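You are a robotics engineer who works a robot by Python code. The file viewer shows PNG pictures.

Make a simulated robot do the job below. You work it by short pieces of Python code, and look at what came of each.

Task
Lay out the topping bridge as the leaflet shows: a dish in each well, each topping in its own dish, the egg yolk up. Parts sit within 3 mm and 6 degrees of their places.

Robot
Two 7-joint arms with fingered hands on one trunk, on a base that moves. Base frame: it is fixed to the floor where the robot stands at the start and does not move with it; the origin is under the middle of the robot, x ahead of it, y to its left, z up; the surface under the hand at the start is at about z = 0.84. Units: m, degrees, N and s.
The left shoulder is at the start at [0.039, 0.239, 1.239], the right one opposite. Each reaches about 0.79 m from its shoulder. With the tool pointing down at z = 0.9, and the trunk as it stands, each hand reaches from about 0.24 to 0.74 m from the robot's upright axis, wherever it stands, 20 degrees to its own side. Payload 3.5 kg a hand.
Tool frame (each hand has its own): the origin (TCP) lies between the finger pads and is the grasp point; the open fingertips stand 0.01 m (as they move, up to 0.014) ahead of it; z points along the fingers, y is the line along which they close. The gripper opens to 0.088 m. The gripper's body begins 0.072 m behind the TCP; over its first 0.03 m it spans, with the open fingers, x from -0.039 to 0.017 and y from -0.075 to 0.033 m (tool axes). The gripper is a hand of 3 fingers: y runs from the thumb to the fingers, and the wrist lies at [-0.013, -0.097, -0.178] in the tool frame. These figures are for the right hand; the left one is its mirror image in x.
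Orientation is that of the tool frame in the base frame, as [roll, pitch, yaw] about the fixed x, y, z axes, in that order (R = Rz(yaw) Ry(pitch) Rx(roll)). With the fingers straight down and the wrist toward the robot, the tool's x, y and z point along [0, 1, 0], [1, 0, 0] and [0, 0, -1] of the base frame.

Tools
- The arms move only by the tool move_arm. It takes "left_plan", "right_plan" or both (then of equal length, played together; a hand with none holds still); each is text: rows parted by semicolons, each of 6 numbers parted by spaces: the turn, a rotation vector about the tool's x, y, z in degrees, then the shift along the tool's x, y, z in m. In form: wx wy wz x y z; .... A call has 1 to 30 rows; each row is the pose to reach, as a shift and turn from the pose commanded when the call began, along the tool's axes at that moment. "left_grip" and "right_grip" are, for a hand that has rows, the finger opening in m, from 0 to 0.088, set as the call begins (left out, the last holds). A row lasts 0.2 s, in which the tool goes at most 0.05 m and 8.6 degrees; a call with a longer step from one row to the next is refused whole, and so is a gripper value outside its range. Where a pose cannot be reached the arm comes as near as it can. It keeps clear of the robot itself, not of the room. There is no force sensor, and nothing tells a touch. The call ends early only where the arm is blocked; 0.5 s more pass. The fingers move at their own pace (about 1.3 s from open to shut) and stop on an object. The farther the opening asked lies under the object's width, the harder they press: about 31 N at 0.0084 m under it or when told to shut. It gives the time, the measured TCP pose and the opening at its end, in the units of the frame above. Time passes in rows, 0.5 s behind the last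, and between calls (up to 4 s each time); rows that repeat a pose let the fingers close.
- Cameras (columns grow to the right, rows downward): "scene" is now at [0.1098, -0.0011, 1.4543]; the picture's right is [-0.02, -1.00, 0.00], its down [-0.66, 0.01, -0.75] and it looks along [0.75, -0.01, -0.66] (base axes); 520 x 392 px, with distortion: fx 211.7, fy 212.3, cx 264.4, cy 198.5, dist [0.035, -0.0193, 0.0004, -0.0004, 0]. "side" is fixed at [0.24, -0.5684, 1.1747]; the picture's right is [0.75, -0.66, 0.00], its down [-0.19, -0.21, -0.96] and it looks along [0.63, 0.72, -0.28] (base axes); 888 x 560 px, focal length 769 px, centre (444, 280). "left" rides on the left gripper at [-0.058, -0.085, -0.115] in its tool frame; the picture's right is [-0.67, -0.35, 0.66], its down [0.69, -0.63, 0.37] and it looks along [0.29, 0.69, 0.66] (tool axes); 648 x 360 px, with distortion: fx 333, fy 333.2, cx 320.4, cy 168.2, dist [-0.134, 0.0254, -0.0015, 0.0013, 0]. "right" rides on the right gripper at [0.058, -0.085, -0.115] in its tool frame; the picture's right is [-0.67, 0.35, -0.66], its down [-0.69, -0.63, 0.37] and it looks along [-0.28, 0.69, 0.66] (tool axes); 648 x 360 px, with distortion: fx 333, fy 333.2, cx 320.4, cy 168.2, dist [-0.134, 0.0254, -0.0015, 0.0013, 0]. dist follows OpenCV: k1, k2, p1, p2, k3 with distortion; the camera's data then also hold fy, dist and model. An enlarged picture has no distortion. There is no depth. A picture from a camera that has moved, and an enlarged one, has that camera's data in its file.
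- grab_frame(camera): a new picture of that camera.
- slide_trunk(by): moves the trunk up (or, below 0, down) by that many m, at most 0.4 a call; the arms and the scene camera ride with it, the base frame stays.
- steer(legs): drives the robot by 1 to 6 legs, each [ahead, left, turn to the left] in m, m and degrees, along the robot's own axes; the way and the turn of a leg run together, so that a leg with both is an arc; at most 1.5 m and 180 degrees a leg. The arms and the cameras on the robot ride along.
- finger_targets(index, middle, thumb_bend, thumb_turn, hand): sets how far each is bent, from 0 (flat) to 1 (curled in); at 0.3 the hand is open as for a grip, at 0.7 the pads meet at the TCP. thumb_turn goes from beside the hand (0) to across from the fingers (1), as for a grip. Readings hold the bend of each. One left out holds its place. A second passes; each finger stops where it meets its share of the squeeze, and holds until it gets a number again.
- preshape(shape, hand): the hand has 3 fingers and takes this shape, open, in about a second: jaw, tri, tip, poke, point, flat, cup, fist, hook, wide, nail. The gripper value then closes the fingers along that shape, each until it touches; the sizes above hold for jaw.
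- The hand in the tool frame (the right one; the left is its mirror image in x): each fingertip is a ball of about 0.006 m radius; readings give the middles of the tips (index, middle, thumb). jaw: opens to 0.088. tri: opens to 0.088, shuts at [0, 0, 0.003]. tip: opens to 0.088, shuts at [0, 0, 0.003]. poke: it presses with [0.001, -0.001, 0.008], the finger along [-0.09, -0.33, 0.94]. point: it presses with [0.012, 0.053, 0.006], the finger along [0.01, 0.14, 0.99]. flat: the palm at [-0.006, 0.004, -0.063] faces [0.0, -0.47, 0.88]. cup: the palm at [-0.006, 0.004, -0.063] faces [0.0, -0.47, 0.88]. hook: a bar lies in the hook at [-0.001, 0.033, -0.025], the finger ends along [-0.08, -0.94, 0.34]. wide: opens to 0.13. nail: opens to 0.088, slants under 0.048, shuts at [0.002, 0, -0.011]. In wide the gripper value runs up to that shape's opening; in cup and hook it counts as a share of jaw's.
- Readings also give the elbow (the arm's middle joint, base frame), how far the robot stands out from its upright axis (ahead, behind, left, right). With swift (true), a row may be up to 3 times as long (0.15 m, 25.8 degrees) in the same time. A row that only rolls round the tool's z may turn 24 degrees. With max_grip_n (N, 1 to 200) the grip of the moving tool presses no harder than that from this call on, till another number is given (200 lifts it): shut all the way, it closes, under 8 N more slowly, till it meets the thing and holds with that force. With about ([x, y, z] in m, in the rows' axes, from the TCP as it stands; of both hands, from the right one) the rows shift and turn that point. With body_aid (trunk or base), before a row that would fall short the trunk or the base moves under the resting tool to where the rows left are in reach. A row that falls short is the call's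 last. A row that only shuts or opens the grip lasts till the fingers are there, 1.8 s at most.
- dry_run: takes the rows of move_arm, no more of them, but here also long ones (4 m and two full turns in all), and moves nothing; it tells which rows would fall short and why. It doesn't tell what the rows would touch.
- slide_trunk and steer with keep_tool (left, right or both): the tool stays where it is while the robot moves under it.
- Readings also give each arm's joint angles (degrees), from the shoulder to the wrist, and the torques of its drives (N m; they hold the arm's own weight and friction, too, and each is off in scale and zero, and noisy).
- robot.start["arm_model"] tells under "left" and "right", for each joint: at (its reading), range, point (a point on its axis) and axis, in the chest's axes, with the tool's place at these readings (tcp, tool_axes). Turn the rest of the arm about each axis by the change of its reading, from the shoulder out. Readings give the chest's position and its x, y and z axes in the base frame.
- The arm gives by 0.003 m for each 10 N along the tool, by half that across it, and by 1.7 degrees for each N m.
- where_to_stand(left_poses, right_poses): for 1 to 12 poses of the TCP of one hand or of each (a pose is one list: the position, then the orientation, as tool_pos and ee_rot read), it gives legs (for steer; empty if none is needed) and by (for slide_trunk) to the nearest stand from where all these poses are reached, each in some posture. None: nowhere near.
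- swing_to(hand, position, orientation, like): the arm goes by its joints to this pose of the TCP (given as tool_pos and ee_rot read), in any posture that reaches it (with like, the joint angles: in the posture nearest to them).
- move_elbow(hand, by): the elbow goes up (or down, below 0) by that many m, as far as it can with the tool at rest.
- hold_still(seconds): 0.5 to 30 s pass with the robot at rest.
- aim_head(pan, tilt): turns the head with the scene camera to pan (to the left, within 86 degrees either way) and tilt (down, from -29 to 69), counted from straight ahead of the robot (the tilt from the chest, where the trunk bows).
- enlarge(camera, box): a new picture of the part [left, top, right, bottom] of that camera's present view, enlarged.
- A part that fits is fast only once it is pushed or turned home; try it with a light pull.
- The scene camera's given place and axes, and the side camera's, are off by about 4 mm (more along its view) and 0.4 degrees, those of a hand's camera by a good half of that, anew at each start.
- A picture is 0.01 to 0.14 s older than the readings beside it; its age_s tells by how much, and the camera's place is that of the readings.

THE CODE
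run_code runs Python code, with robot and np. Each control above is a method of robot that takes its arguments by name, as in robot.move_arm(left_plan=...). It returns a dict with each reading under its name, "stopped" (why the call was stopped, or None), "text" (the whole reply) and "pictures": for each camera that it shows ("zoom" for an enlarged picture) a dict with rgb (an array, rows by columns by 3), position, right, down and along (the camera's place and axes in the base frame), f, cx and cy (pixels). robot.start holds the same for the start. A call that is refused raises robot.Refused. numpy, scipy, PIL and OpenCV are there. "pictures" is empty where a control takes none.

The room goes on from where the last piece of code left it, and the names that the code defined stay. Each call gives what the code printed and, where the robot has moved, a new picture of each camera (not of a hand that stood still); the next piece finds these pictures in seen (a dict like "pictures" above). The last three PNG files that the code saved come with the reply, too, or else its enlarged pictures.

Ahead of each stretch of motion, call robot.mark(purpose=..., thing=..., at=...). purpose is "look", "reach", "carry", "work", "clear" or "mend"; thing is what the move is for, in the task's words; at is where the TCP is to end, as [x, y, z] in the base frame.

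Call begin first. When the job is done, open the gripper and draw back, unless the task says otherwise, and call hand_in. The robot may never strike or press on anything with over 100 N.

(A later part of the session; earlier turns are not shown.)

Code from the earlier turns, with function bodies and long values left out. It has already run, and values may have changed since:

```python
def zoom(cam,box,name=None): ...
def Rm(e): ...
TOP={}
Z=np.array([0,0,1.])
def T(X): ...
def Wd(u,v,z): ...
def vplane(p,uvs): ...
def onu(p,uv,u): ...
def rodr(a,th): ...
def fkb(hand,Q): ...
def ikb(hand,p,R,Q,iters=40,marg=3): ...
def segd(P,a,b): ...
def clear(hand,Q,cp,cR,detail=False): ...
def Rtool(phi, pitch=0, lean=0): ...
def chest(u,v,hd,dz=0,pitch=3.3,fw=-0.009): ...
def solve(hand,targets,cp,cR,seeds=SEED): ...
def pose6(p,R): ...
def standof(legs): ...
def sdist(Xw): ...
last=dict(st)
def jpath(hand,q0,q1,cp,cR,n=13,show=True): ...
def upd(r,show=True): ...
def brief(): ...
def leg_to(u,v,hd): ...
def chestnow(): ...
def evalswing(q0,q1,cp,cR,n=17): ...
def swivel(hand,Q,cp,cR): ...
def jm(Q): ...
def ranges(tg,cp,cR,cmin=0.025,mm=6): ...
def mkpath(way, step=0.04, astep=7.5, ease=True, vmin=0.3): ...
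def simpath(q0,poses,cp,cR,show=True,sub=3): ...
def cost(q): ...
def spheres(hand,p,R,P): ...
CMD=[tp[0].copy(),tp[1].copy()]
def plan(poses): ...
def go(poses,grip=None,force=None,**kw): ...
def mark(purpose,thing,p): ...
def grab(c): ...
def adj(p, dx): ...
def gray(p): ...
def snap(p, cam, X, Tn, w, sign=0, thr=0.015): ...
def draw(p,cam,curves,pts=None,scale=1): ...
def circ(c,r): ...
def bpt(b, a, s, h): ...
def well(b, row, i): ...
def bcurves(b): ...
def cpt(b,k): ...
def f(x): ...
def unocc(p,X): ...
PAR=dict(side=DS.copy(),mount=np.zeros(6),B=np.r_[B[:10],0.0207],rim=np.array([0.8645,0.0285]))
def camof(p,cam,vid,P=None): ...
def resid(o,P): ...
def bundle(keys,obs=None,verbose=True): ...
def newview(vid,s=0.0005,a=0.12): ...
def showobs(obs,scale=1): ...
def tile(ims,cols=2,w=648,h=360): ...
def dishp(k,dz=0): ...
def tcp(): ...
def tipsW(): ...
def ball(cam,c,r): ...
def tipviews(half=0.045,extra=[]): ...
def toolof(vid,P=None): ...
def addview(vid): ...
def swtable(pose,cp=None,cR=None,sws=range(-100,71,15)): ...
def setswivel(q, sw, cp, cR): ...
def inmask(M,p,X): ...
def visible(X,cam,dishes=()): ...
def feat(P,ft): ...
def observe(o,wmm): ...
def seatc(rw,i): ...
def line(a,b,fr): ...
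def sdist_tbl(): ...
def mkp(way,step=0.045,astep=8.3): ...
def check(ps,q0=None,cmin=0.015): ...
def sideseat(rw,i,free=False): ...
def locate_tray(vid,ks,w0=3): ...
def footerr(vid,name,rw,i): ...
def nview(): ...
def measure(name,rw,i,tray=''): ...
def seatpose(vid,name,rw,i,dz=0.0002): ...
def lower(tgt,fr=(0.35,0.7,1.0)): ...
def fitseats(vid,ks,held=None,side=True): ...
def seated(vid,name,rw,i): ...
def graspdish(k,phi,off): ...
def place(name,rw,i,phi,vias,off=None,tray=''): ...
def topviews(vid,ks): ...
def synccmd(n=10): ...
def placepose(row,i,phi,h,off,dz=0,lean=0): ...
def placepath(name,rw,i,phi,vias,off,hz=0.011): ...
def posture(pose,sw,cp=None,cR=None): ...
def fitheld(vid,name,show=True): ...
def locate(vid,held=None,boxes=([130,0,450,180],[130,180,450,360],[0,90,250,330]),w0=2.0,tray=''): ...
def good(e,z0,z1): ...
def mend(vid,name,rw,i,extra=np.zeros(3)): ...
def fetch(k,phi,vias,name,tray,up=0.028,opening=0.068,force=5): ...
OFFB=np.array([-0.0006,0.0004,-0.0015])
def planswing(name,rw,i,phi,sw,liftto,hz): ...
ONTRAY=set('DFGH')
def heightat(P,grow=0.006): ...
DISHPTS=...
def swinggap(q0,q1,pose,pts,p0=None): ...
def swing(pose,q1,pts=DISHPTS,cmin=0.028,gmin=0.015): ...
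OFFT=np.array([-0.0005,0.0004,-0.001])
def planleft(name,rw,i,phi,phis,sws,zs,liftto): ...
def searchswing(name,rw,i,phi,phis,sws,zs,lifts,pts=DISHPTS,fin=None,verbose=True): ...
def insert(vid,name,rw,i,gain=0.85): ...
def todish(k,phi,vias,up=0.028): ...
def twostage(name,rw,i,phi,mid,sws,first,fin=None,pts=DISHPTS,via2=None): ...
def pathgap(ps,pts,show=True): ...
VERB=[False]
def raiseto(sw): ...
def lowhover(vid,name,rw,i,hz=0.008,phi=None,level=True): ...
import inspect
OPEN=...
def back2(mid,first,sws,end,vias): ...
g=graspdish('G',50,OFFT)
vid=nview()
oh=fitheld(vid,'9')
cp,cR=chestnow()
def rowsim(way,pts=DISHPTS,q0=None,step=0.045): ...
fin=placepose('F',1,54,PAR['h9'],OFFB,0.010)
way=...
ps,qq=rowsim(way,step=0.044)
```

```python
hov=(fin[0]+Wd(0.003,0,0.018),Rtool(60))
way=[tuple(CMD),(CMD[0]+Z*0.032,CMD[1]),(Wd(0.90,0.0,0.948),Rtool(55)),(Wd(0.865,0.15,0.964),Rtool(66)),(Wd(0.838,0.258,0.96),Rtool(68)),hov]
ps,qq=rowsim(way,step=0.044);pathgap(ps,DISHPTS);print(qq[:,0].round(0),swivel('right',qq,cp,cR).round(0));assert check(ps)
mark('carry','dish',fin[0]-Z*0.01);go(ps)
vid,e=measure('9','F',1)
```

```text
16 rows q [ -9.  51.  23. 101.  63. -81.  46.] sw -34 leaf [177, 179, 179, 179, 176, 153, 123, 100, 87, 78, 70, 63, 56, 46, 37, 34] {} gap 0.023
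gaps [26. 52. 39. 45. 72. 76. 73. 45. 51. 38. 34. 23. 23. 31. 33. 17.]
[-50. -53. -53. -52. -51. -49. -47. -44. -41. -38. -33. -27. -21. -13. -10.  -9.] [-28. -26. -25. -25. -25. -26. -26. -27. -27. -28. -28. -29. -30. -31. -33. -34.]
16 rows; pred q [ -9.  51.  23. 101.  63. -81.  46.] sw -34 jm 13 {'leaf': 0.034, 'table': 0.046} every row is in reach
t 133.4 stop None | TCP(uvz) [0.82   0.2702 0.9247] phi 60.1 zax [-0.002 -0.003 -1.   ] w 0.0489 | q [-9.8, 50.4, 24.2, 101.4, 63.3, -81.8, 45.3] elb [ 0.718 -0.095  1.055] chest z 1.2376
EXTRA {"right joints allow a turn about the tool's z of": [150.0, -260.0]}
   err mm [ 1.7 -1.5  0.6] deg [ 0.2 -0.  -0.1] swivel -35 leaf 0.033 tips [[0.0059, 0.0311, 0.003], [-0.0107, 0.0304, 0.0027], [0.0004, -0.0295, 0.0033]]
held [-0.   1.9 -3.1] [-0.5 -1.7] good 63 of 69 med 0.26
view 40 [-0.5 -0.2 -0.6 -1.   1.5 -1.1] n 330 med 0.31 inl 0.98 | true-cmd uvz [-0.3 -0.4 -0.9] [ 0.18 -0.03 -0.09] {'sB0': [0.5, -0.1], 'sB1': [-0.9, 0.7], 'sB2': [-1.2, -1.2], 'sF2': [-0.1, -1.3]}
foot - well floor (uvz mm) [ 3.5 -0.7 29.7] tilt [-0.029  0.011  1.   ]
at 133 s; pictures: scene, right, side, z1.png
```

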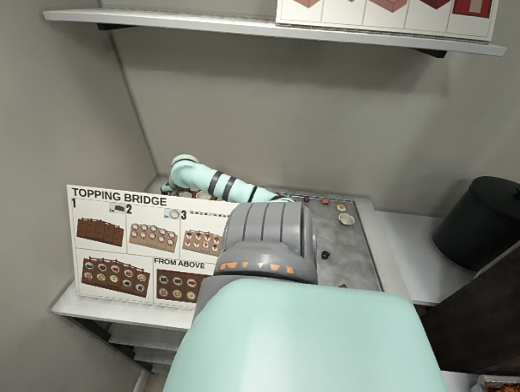

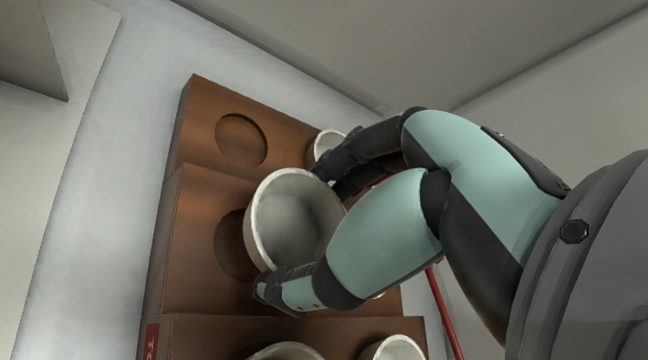

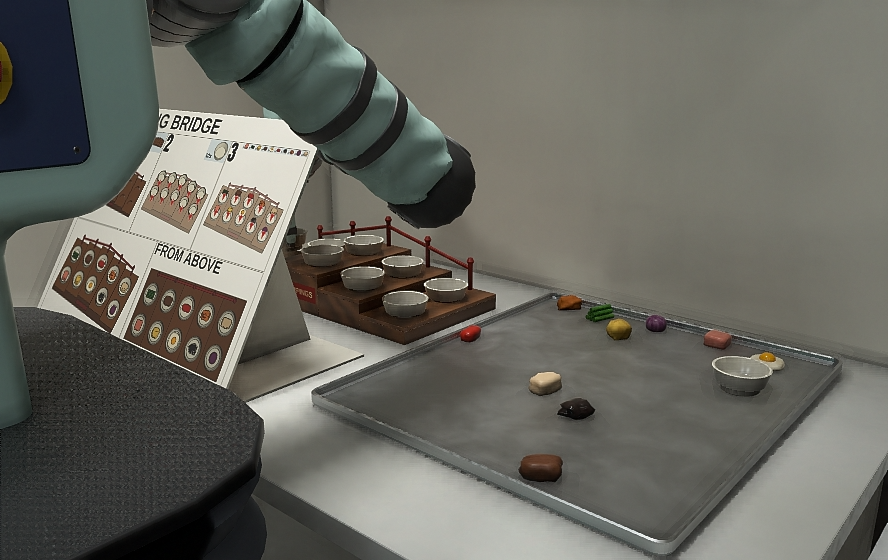

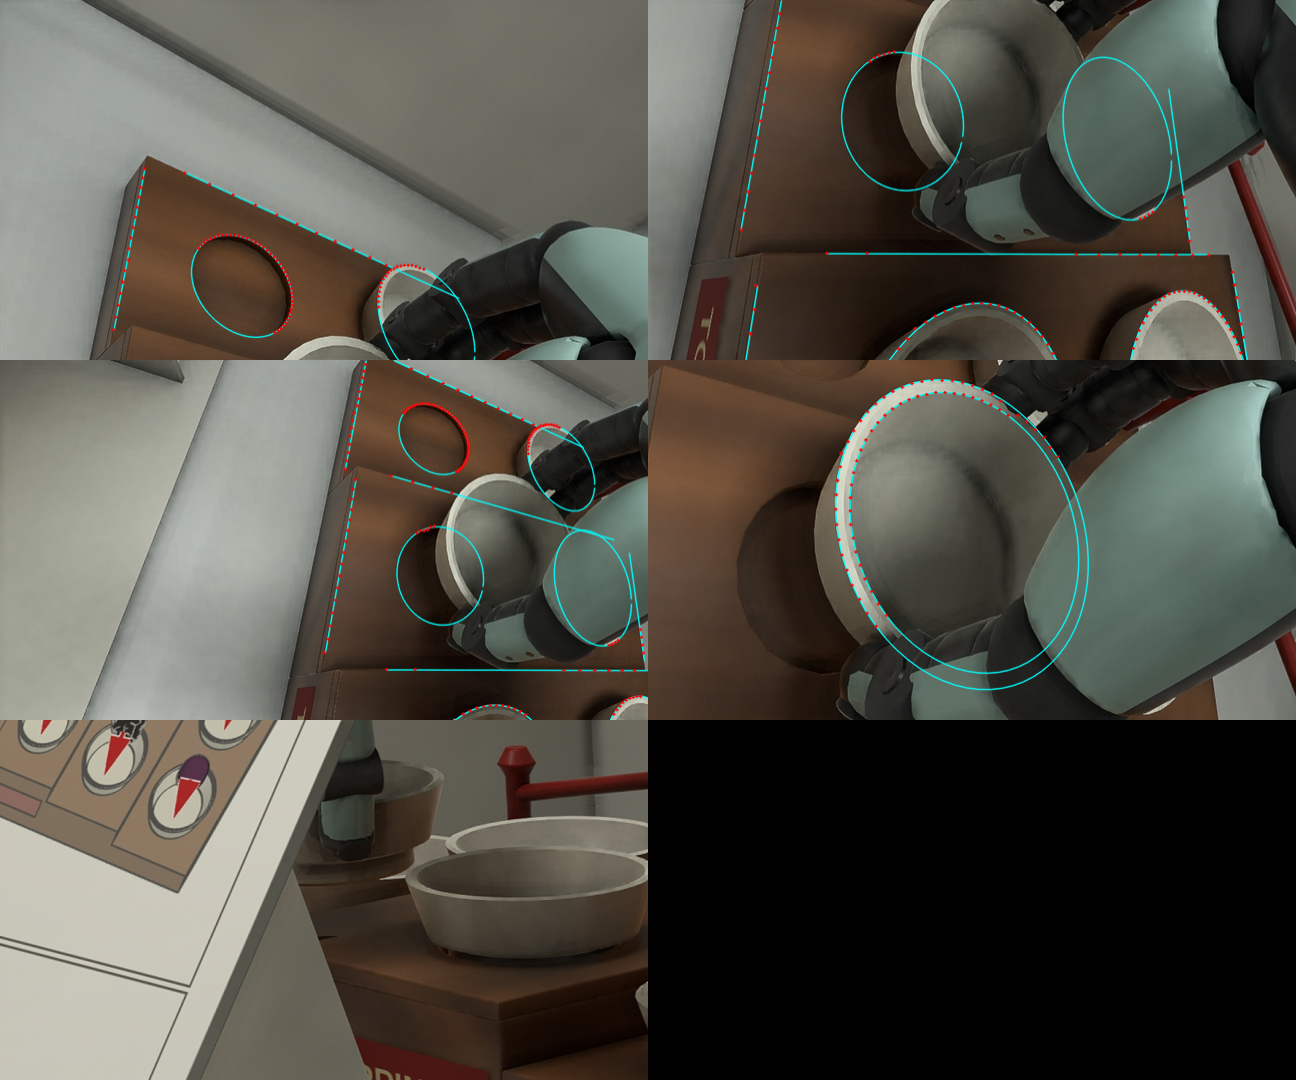

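```python
vid,e=lowhover(vid,'9','F',1,0.008,phi=54)
if good(e,0.005,0.012):
    vid,e=insert(vid,'9','F',1)
```

```text
3 rows; pred q [ -8.  47.  22. 100.  57. -81.  51.] sw -37 jm 43 {'leaf': 0.031, 'table': 0.057} every row is in reach
t 134.5 stop None | TCP(uvz) [0.8162 0.271  0.9032] phi 54.0 zax [-0.026  0.015 -1.   ] w 0.0489 | q [-9.0, 46.9, 22.6, 100.5, 57.2, -80.9, 51.2] elb [ 0.703 -0.091  1.039] chest z 1.2376
EXTRA {"right joints allow a turn about the tool's z of": [140.0, -260.0]}
   err mm [ 0.9 -1.3  0.8] deg [-0.08 -0.08 -0.01] swivel -37 leaf 0.033 tips [[0.0059, 0.0311, 0.003], [-0.0099, 0.0303, 0.0034], [0.0004, -0.0295, 0.0033]]
held [ 0.1  1.9 -3.3] [-0.4 -1.9] good 63 of 68 med 0.21
view 41 [-2.  -0.8 -0.5 -0.5  0.8  0.8] n 291 med 0.28 inl 0.98 | true-cmd uvz [ 0.2 -0.5 -2. ] [-0.17 -0.12  0.11] {'sB0': [0.4, -0.1], 'sB1': [-0.9, 0.6], 'sB2': [-1.2, -1.3], 'sF2': [-0.1, -1.5]}
foot - well floor (uvz mm) [ 0.7 -0.1  7.1] tilt [-0.007 -0.001  1.   ]
foot - well floor (uvz mm) [ 0.7 -0.1  7.1] tilt [-0.007 -0.001  1.   ]
t 135.6 stop None | TCP(uvz) [0.8161 0.2713 0.8967] phi 53.9 zax [-0.028  0.012 -1.   ] w 0.0482 | q [-8.9, 46.4, 22.2, 100.0, 56.5, -80.1, 50.8] elb [ 0.703 -0.093  1.038] chest z 1.2376
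EXTRA {"right joints allow a turn about the tool's z of": [140.0, -140.0]}
   err mm [ 1.4 -1.1  1.1] deg [ 0.12 -0.08  0.09] swivel -37 leaf 0.033 tips [[0.0054, 0.0304, 0.0038], [-0.0094, 0.0315, 0.0037], [-0.0006, -0.0291, 0.0024]]
held [-1.2  2.7 -4. ] [0.4 2.7] good 65 of 68 med 0.27
view 42 [-1.  -0.6 -0.   0.3  0.3  0.2] n 291 med 0.29 inl 0.97 | true-cmd uvz [-0.7 -0.2 -0.5] [-0.04 -0.    0.04] {'sB0': [0.4, -0.2], 'sB1': [-0.9, 0.6], 'sB2': [-1.2, -1.4], 'sF2': [-0.1, -1.5]}
foot - well floor (uvz mm) [-1.1  1.2  2.5] tilt [ 0.07  -0.038  0.997]
at 136 s; pictures: scene, right, side, z1.png
```

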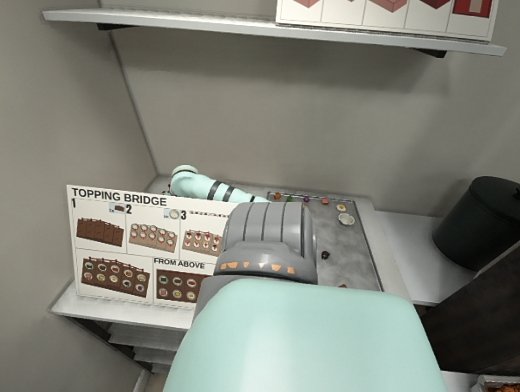

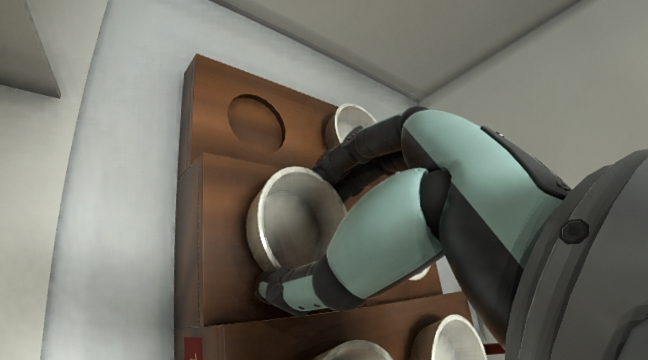

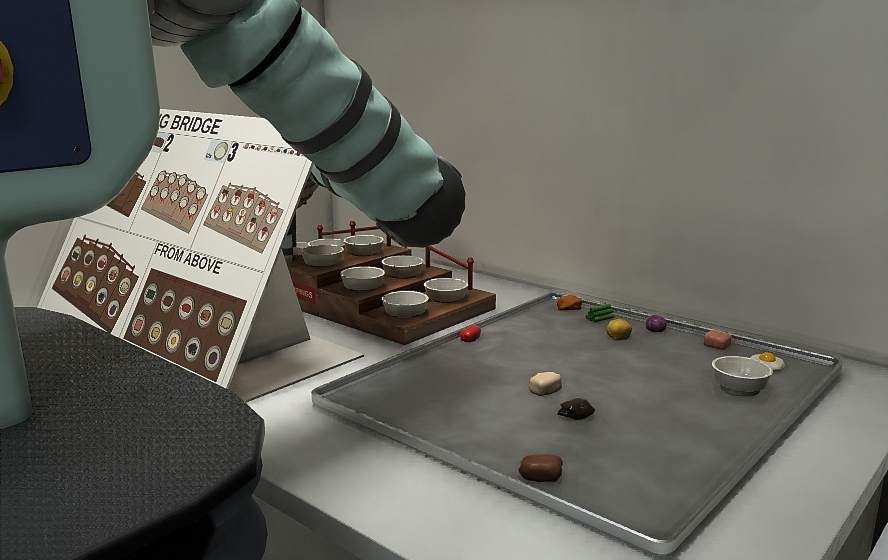

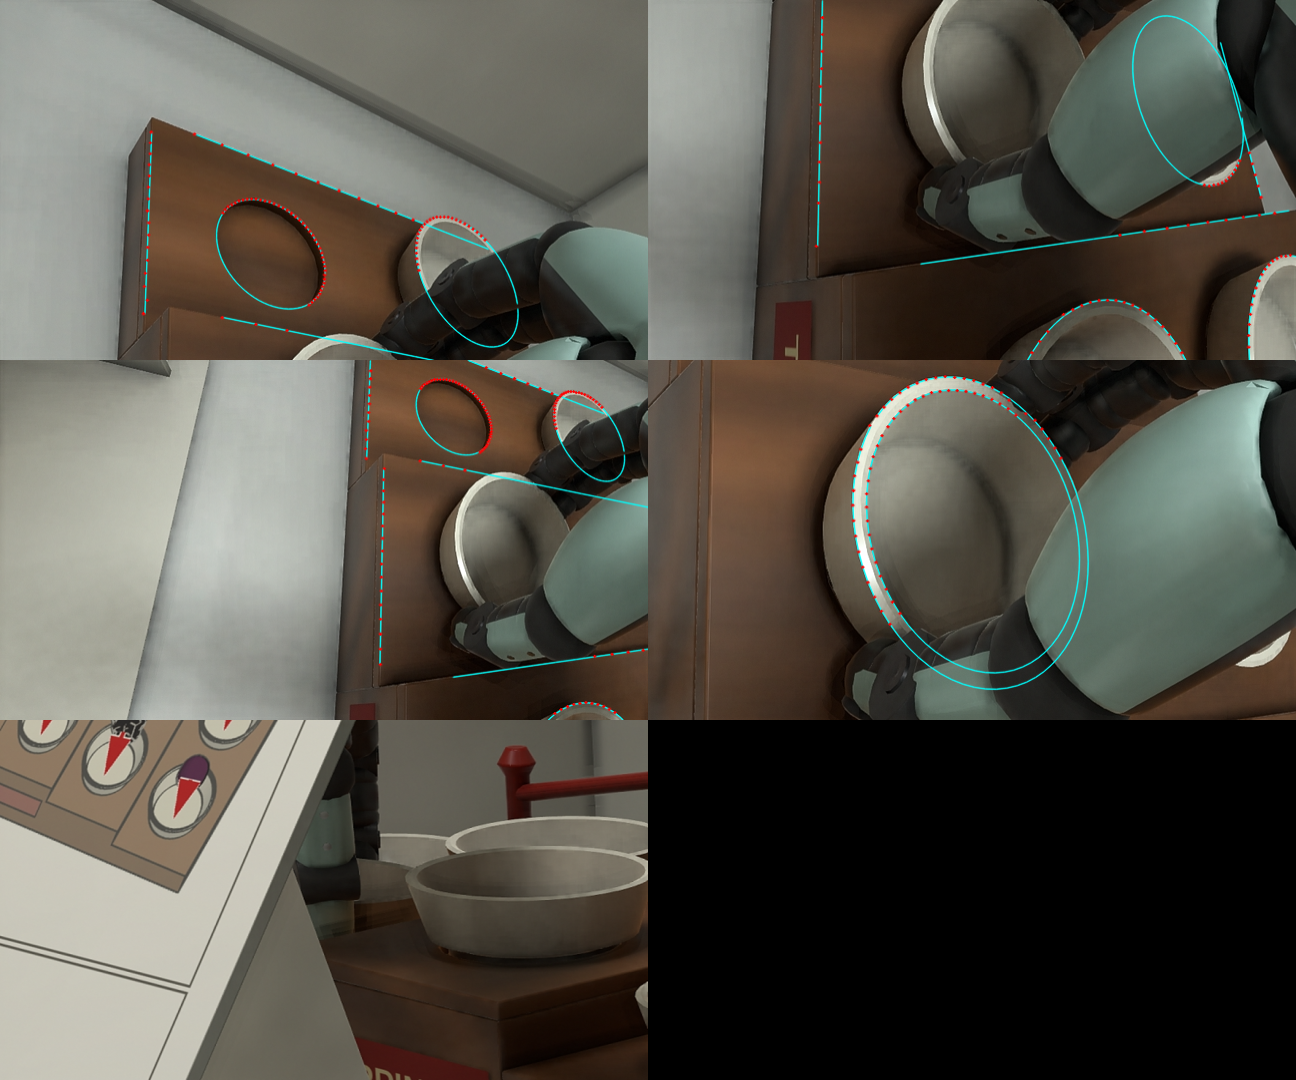

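```python
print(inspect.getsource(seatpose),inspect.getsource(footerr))
vid,e=mend(vid,'9','F',1)
```

```text
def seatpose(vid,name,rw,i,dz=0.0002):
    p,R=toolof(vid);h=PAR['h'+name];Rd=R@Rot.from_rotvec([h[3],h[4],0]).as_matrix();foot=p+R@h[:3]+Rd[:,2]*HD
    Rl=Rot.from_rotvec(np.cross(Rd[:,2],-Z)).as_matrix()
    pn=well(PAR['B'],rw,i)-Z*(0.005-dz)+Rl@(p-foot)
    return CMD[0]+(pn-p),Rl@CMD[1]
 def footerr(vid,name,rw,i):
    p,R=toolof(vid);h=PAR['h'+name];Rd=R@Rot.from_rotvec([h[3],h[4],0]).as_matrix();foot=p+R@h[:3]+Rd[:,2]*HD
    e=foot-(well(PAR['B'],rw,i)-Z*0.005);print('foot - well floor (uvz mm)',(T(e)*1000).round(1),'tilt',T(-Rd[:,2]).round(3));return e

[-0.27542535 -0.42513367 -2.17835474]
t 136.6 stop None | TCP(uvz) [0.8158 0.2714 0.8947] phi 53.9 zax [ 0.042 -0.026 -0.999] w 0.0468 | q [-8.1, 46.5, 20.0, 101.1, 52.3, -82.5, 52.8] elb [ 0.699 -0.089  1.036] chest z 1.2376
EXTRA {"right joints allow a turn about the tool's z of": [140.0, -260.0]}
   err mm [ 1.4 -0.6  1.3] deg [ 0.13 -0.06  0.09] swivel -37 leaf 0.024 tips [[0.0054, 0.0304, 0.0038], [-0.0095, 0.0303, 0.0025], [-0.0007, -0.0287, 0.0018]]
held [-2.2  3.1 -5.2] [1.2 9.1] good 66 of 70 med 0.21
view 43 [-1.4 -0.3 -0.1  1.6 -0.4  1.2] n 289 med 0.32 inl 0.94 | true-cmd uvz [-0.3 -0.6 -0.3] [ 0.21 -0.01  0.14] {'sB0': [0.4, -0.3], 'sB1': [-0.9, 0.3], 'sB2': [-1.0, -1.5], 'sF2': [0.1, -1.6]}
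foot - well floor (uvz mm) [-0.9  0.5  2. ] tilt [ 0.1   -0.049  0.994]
at 137 s; pictures: scene, right, side, z1.png
```

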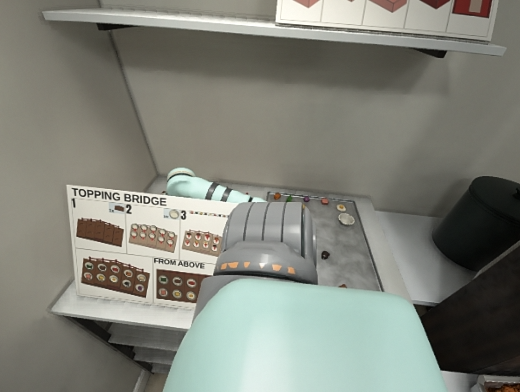

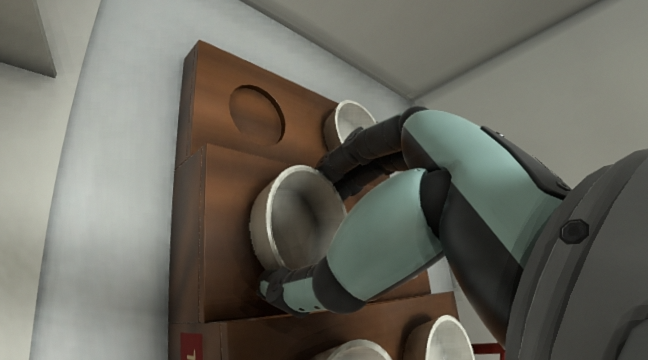

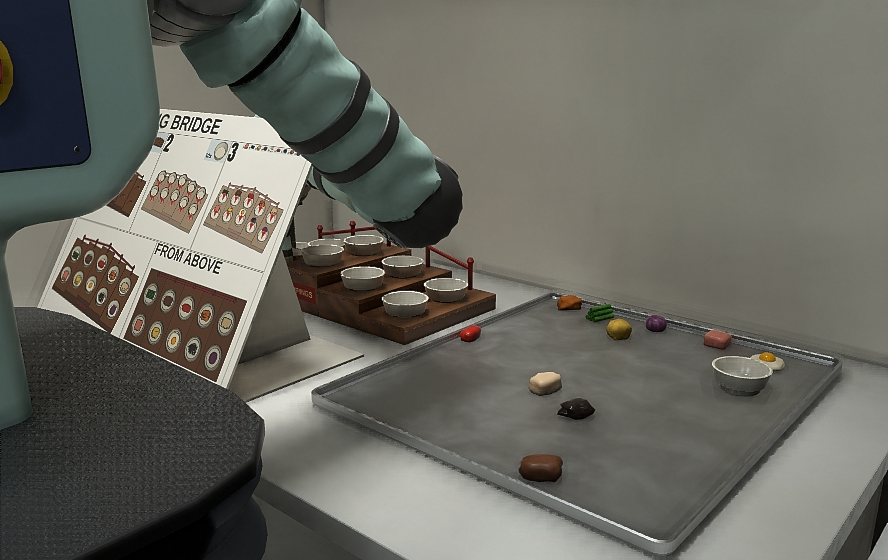

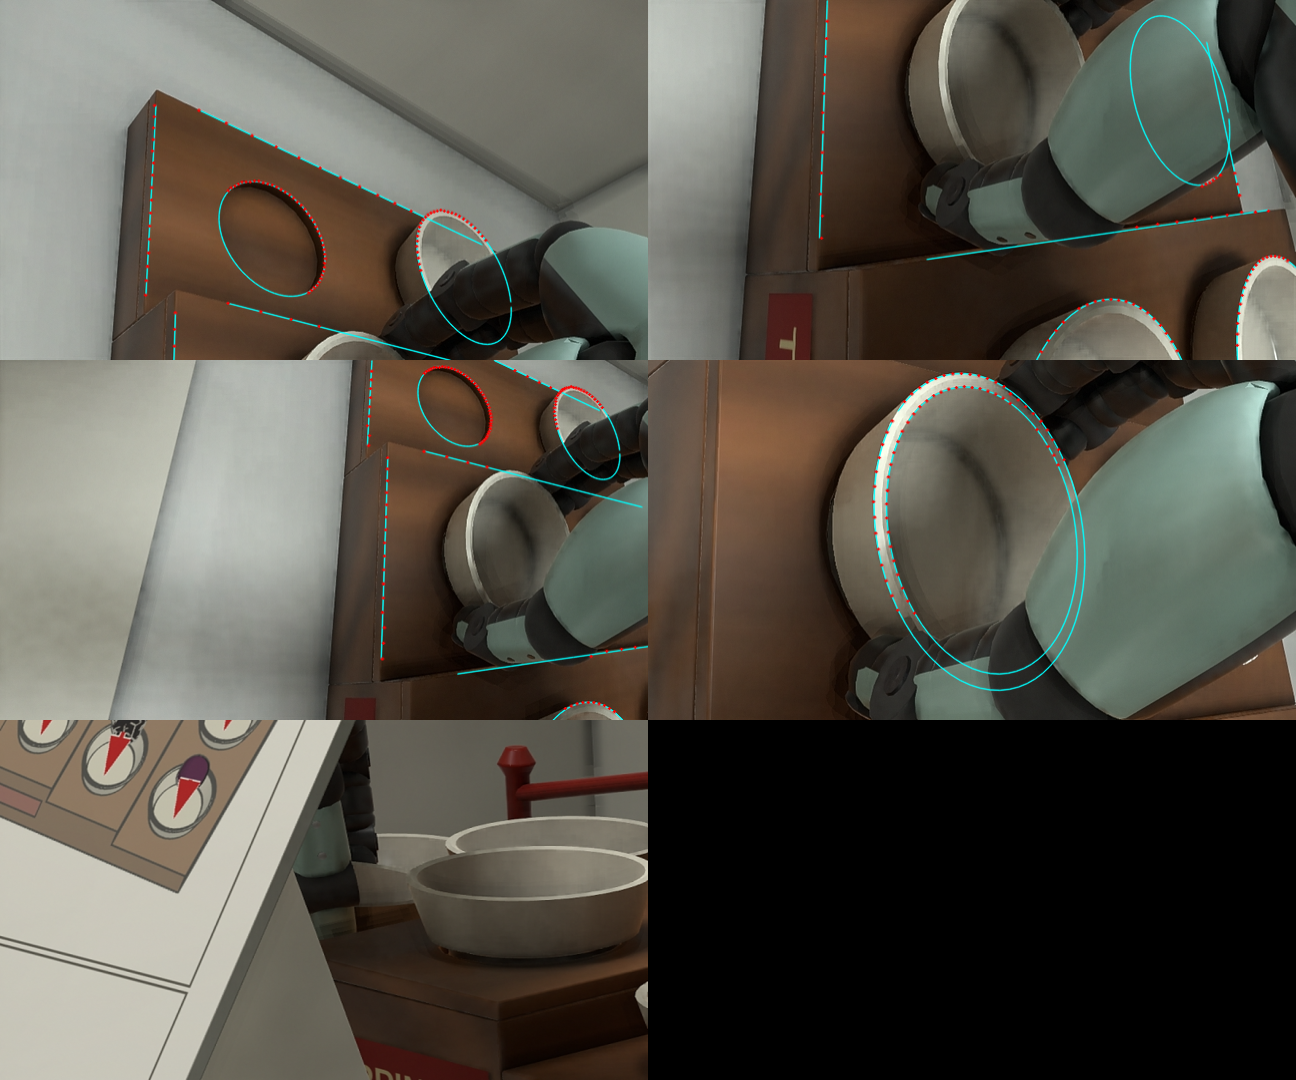

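```python
d=Wd(0.9,-0.44,0)*0.0015
tgt=(CMD[0]+d,CMD[1].copy())
mark('mend','dish on the edge of its well',tgt[0])
go([(CMD[0]+d*0.7+Z*0.0008,CMD[1]),(tgt[0]+Z*0.0005,CMD[1]),tgt])
vid,e=measure('9','F',1)
```

```text
t 137.3 stop None | TCP(uvz) [0.8172 0.2706 0.8939] phi 53.9 zax [ 0.04  -0.027 -0.999] w 0.0468 | q [-8.1, 46.6, 20.0, 100.8, 52.4, -82.3, 52.5] elb [ 0.699 -0.089  1.036] chest z 1.2376
EXTRA {"right joints allow a turn about the tool's z of": [140.0, -260.0]}
   err mm [ 1.5 -0.7  0.5] deg [ 0.23 -0.06  0.09] swivel -37 leaf 0.025 tips [[0.0054, 0.0304, 0.0038], [-0.0095, 0.0303, 0.0025], [-0.0002, -0.0291, 0.0019]]
held [-1.3  2.8 -5. ] [1.1 6.4] good 64 of 68 med 0.25
view 44 [-1.3  0.6  0.  -0.8 -0.4  1.4] n 290 med 0.26 inl 0.96 | true-cmd uvz [-0.9  0.2 -0.8] [ 0.26 -0.    0.04] {'sB0': [0.5, -0.2], 'sB1': [-0.8, 0.3], 'sB2': [-0.9, -1.7], 'sF2': [0.2, -1.8]}
foot - well floor (uvz mm) [-0.2  0.4  1.2] tilt [ 0.062 -0.024  0.998]
at 137 s; pictures: scene, side, z1.png
```

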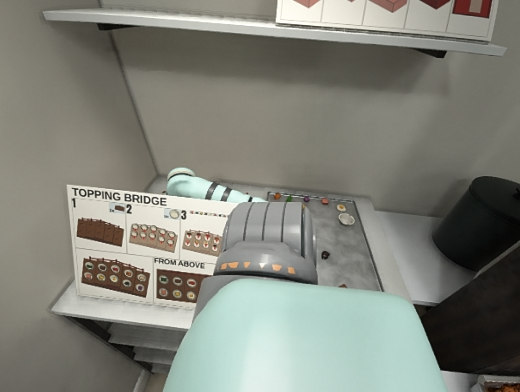

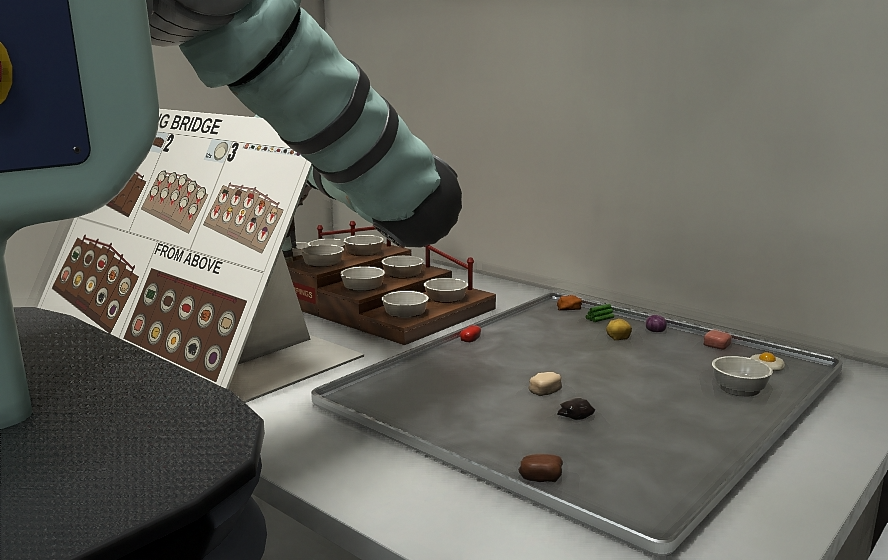

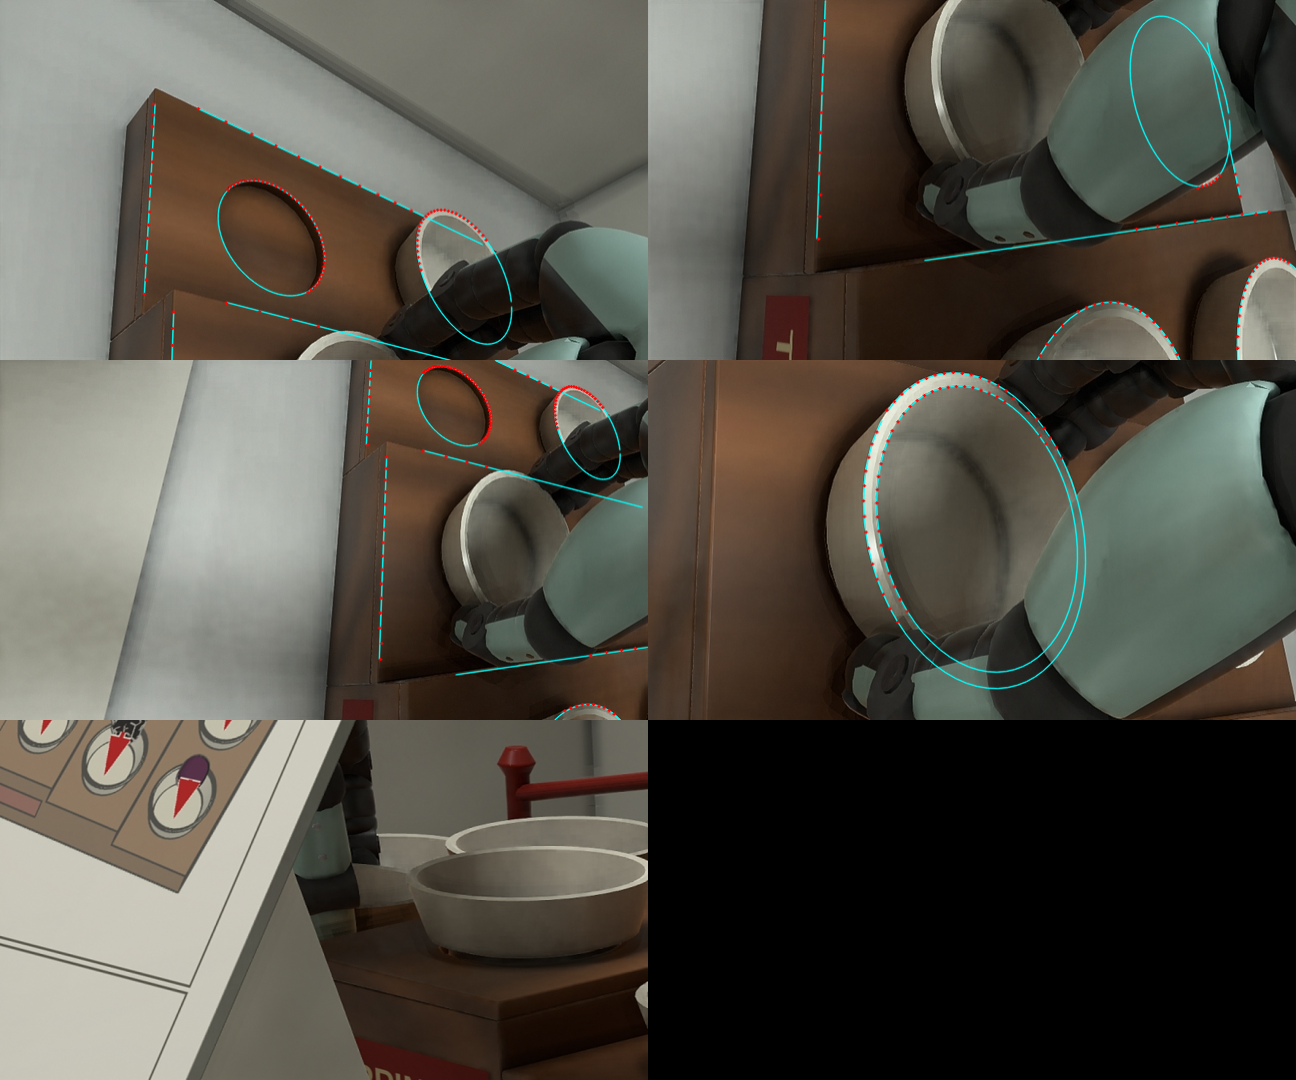

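```python
mark('clear','dish',CMD[0]+Z*0.03)
go([tuple(CMD)],grip=0.065)
vid,e=measure('9','F',1)
```

```text
t 138.8 stop None | TCP(uvz) [0.8175 0.2724 0.8942] phi 53.9 zax [ 0.04  -0.027 -0.999] w 0.0621 | q [-8.1, 46.6, 20.0, 100.7, 52.4, -82.3, 52.5] elb [ 0.699 -0.089  1.036] chest z 1.2376
EXTRA {"right joints allow a turn about the tool's z of": [140.0, -260.0]}
   err mm [1.7 1.1 0.8] deg [ 0.23 -0.06  0.09] swivel -37 leaf 0.026 tips [[0.0047, 0.0392, 0.0029], [-0.0091, 0.0378, 0.0032], [-0.0002, -0.0382, 0.0018]]
held [-0.6  2.1 -4.2] [-0.2  2.8] good 70 of 73 med 0.23
view 45 [-0.1  1.2 -0.5 -0.9 -0.9  0.3] n 289 med 0.28 inl 0.95 | true-cmd uvz [-0.6  0.7 -0.7] [ 0.24 -0.06  0.1 ] {'sB0': [0.5, -0.3], 'sB1': [-0.8, 0.2], 'sB2': [-0.9, -1.7], 'sF2': [0.1, -1.8]}
foot - well floor (uvz mm) [0.6 0.3 0.4] tilt [-0.003 -0.005  1.   ]
at 139 s; pictures: scene, right, side, z1.png
```

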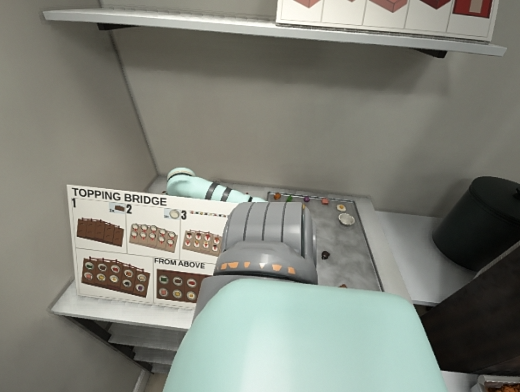

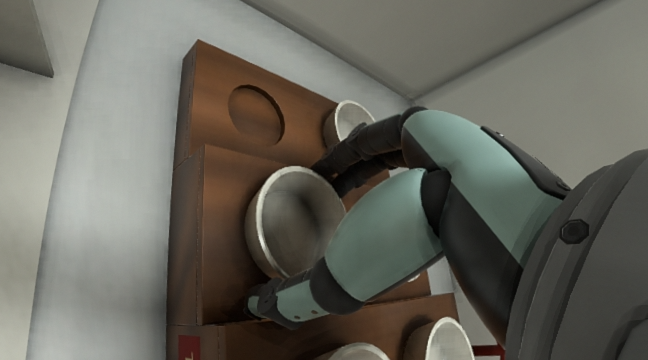

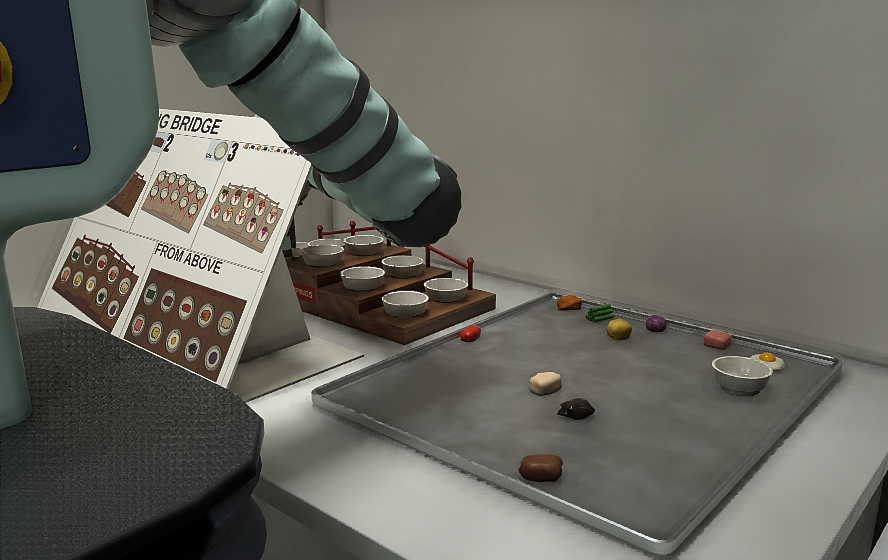

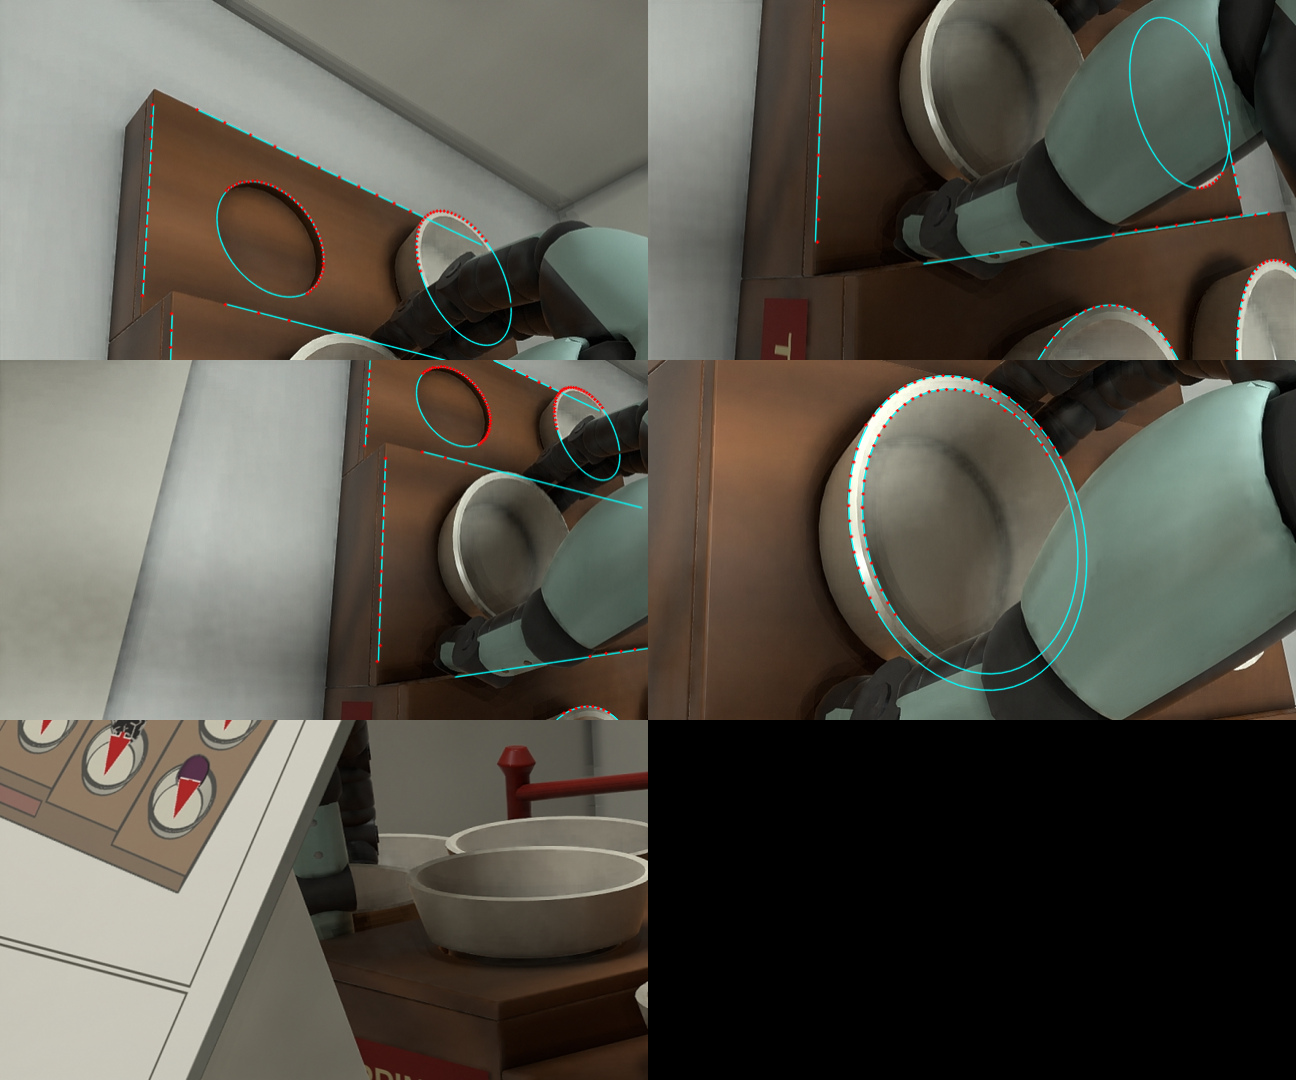

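```python
seated(vid,'9','F',1)
g=graspdish('H',45,OFFT)
way=[tuple(CMD),(CMD[0]+Z*0.022+CMD[1][:,1]*0.0015,Rtool(54)),(Wd(0.834,0.262,0.952),Rtool(62)),(Wd(0.865,0.15,0.955),Rtool(62)),(Wd(0.89,0.0,0.935),Rtool(55)),(g[0]+Z*0.034,g[1]),g]
ps,qq=rowsim(way,OPEN,step=0.044);pathgap(ps,OPEN);assert check(ps)
print(qq[-3:].round(0))
```

```text
18 rows q [-53.  22.  78.  58. 115. -79. -47.] sw -25 leaf [28, 37, 46, 57, 67, 75, 84, 95, 115, 143, 175, 179, 180, 180, 180, 180, 179, 179] {} gap 0.022
gaps [11. 22. 25. 25. 25. 39. 32. 43. 61. 75. 73. 72. 47. 68. 65. 30. 32. 14.]
18 rows; pred q [-53.  22.  79.  57. 116. -79. -48.] sw -25 jm 8 {'leaf': 0.028, 'table': 0.023} every row is in reach
[[-57.  21.  78.  68. 117. -81. -39.]
 [-55.  22.  79.  61. 116. -80. -44.]
 [-53.  22.  78.  58. 115. -79. -47.]]
at 139 s; pictures: scene, side
```

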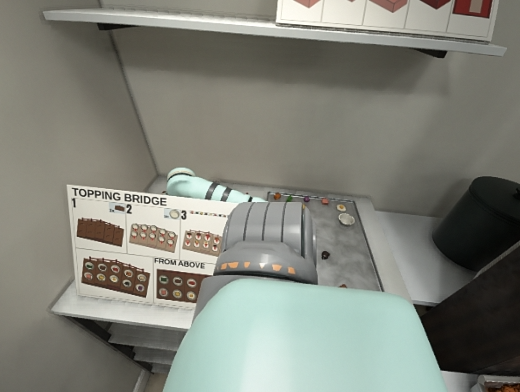

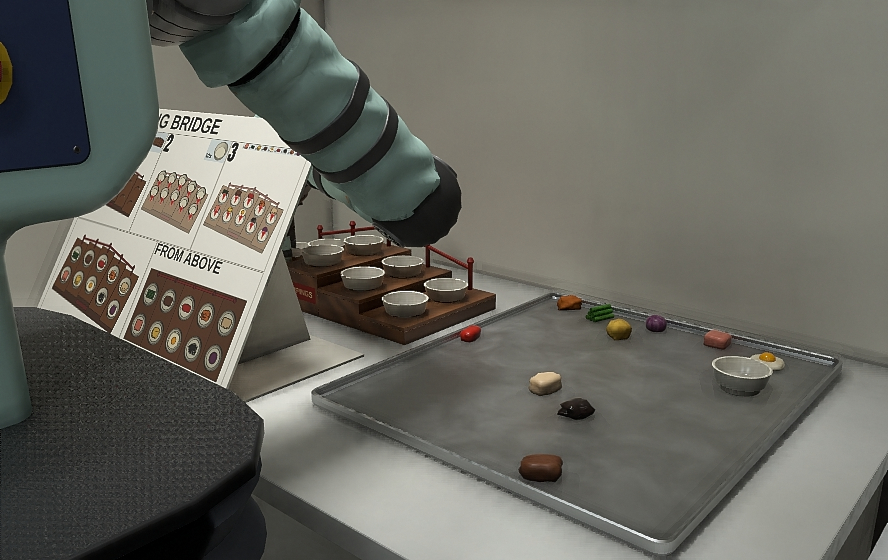

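```python
mark('clear','dish',ps[2][0]);go(ps[:3])
vid=nview();ob=locate(vid,w0=3.0);im0=showobs(ob)
mark('reach','dish',g[0]);go(ps[3:],grip=0.069)
go([g],grip=0.0,force=5);print(last['right_bend'])
vid=nview();oh=fitheld(vid,'10')
topviews(vid,TOP);ONTRAY.discard('H')
tile(im0[1:]+showobs(oh)+[zoom('side',[620,280,800,400])['rgb']]).save('z1.png')
```

```text
t 140.1 stop None | TCP(uvz) [0.8475 0.2257 0.9531] phi 61.9 zax [-0.002  0.001 -1.   ] w 0.0647 | q [-18.1, 51.9, 34.4, 103.4, 72.4, -82.0, 37.9] elb [ 0.721 -0.13   1.073] chest z 1.2374
EXTRA {"right joints allow a turn about the tool's z of": [160.0, -260.0]}
   err mm [-1.3  0.2 -1. ] deg [-0.   0.1  0.1] swivel -33 leaf 0.045 tips [[0.0047, 0.0392, 0.0029], [-0.0091, 0.0378, 0.0032], [0.0, -0.0393, 0.0028]]
view 46 [-0.9 -0.8 -0.4 -0.9 -1.4  0.6] n 706 med 0.2 inl 0.99 | true-cmd uvz [-1.7  0.4 -2.4] [-0.    0.15  0.02] {'sB0': [0.5, -0.2], 'sB1': [-0.9, 0.6], 'sB2': [-0.9, -1.2], 'sF1': [0.4, -0.0], 'sF2': [0.3, -1.4]}
t 144.0 stop None | TCP(uvz) [ 0.9028 -0.3499  0.8682] phi 45.0 zax [ 0.002  0.    -1.   ] w 0.0688 | q [-50.9, 22.0, 82.1, 57.0, 113.0, -81.9, -47.4] elb [ 0.58  -0.317  1.091] chest z 1.2403
EXTRA {"right joints allow a turn about the tool's z of": [190.0, -30.0]}
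   err mm [-1.1 -0.8  0.7] deg [-0.1 -0.1 -0. ] swivel -29 leaf 0.181 tips [[0.005, 0.0396, 0.0032], [-0.0088, 0.0395, 0.0033], [0.0001, -0.0413, 0.0031]]
t 145.3 stop None | TCP(uvz) [ 0.9028 -0.3499  0.8682] phi 45.0 zax [ 0.004  0.001 -1.   ] w 0.0514 | q [-50.9, 22.0, 82.1, 56.9, 113.0, -81.9, -47.4] elb [ 0.582 -0.314  1.092] chest z 1.2403
EXTRA {"right joints allow a turn about the tool's z of": [190.0, -30.0]}
   err mm [-1.1 -0.8  0.7] deg [-0.2 -0.1 -0. ] swivel -29 leaf 0.181 tips [[0.0039, 0.0283, 0.0028], [-0.0088, 0.0306, 0.003], [-0.0003, -0.0346, 0.0028]]
[0.49, 0.48, 0.45, 0.99]
held [-1.4 -1.8 -0.3] [0. 1.] good 68 of 72 med 0.21
topping view purple
at 145 s; pictures: scene, right, side, z1.png
```

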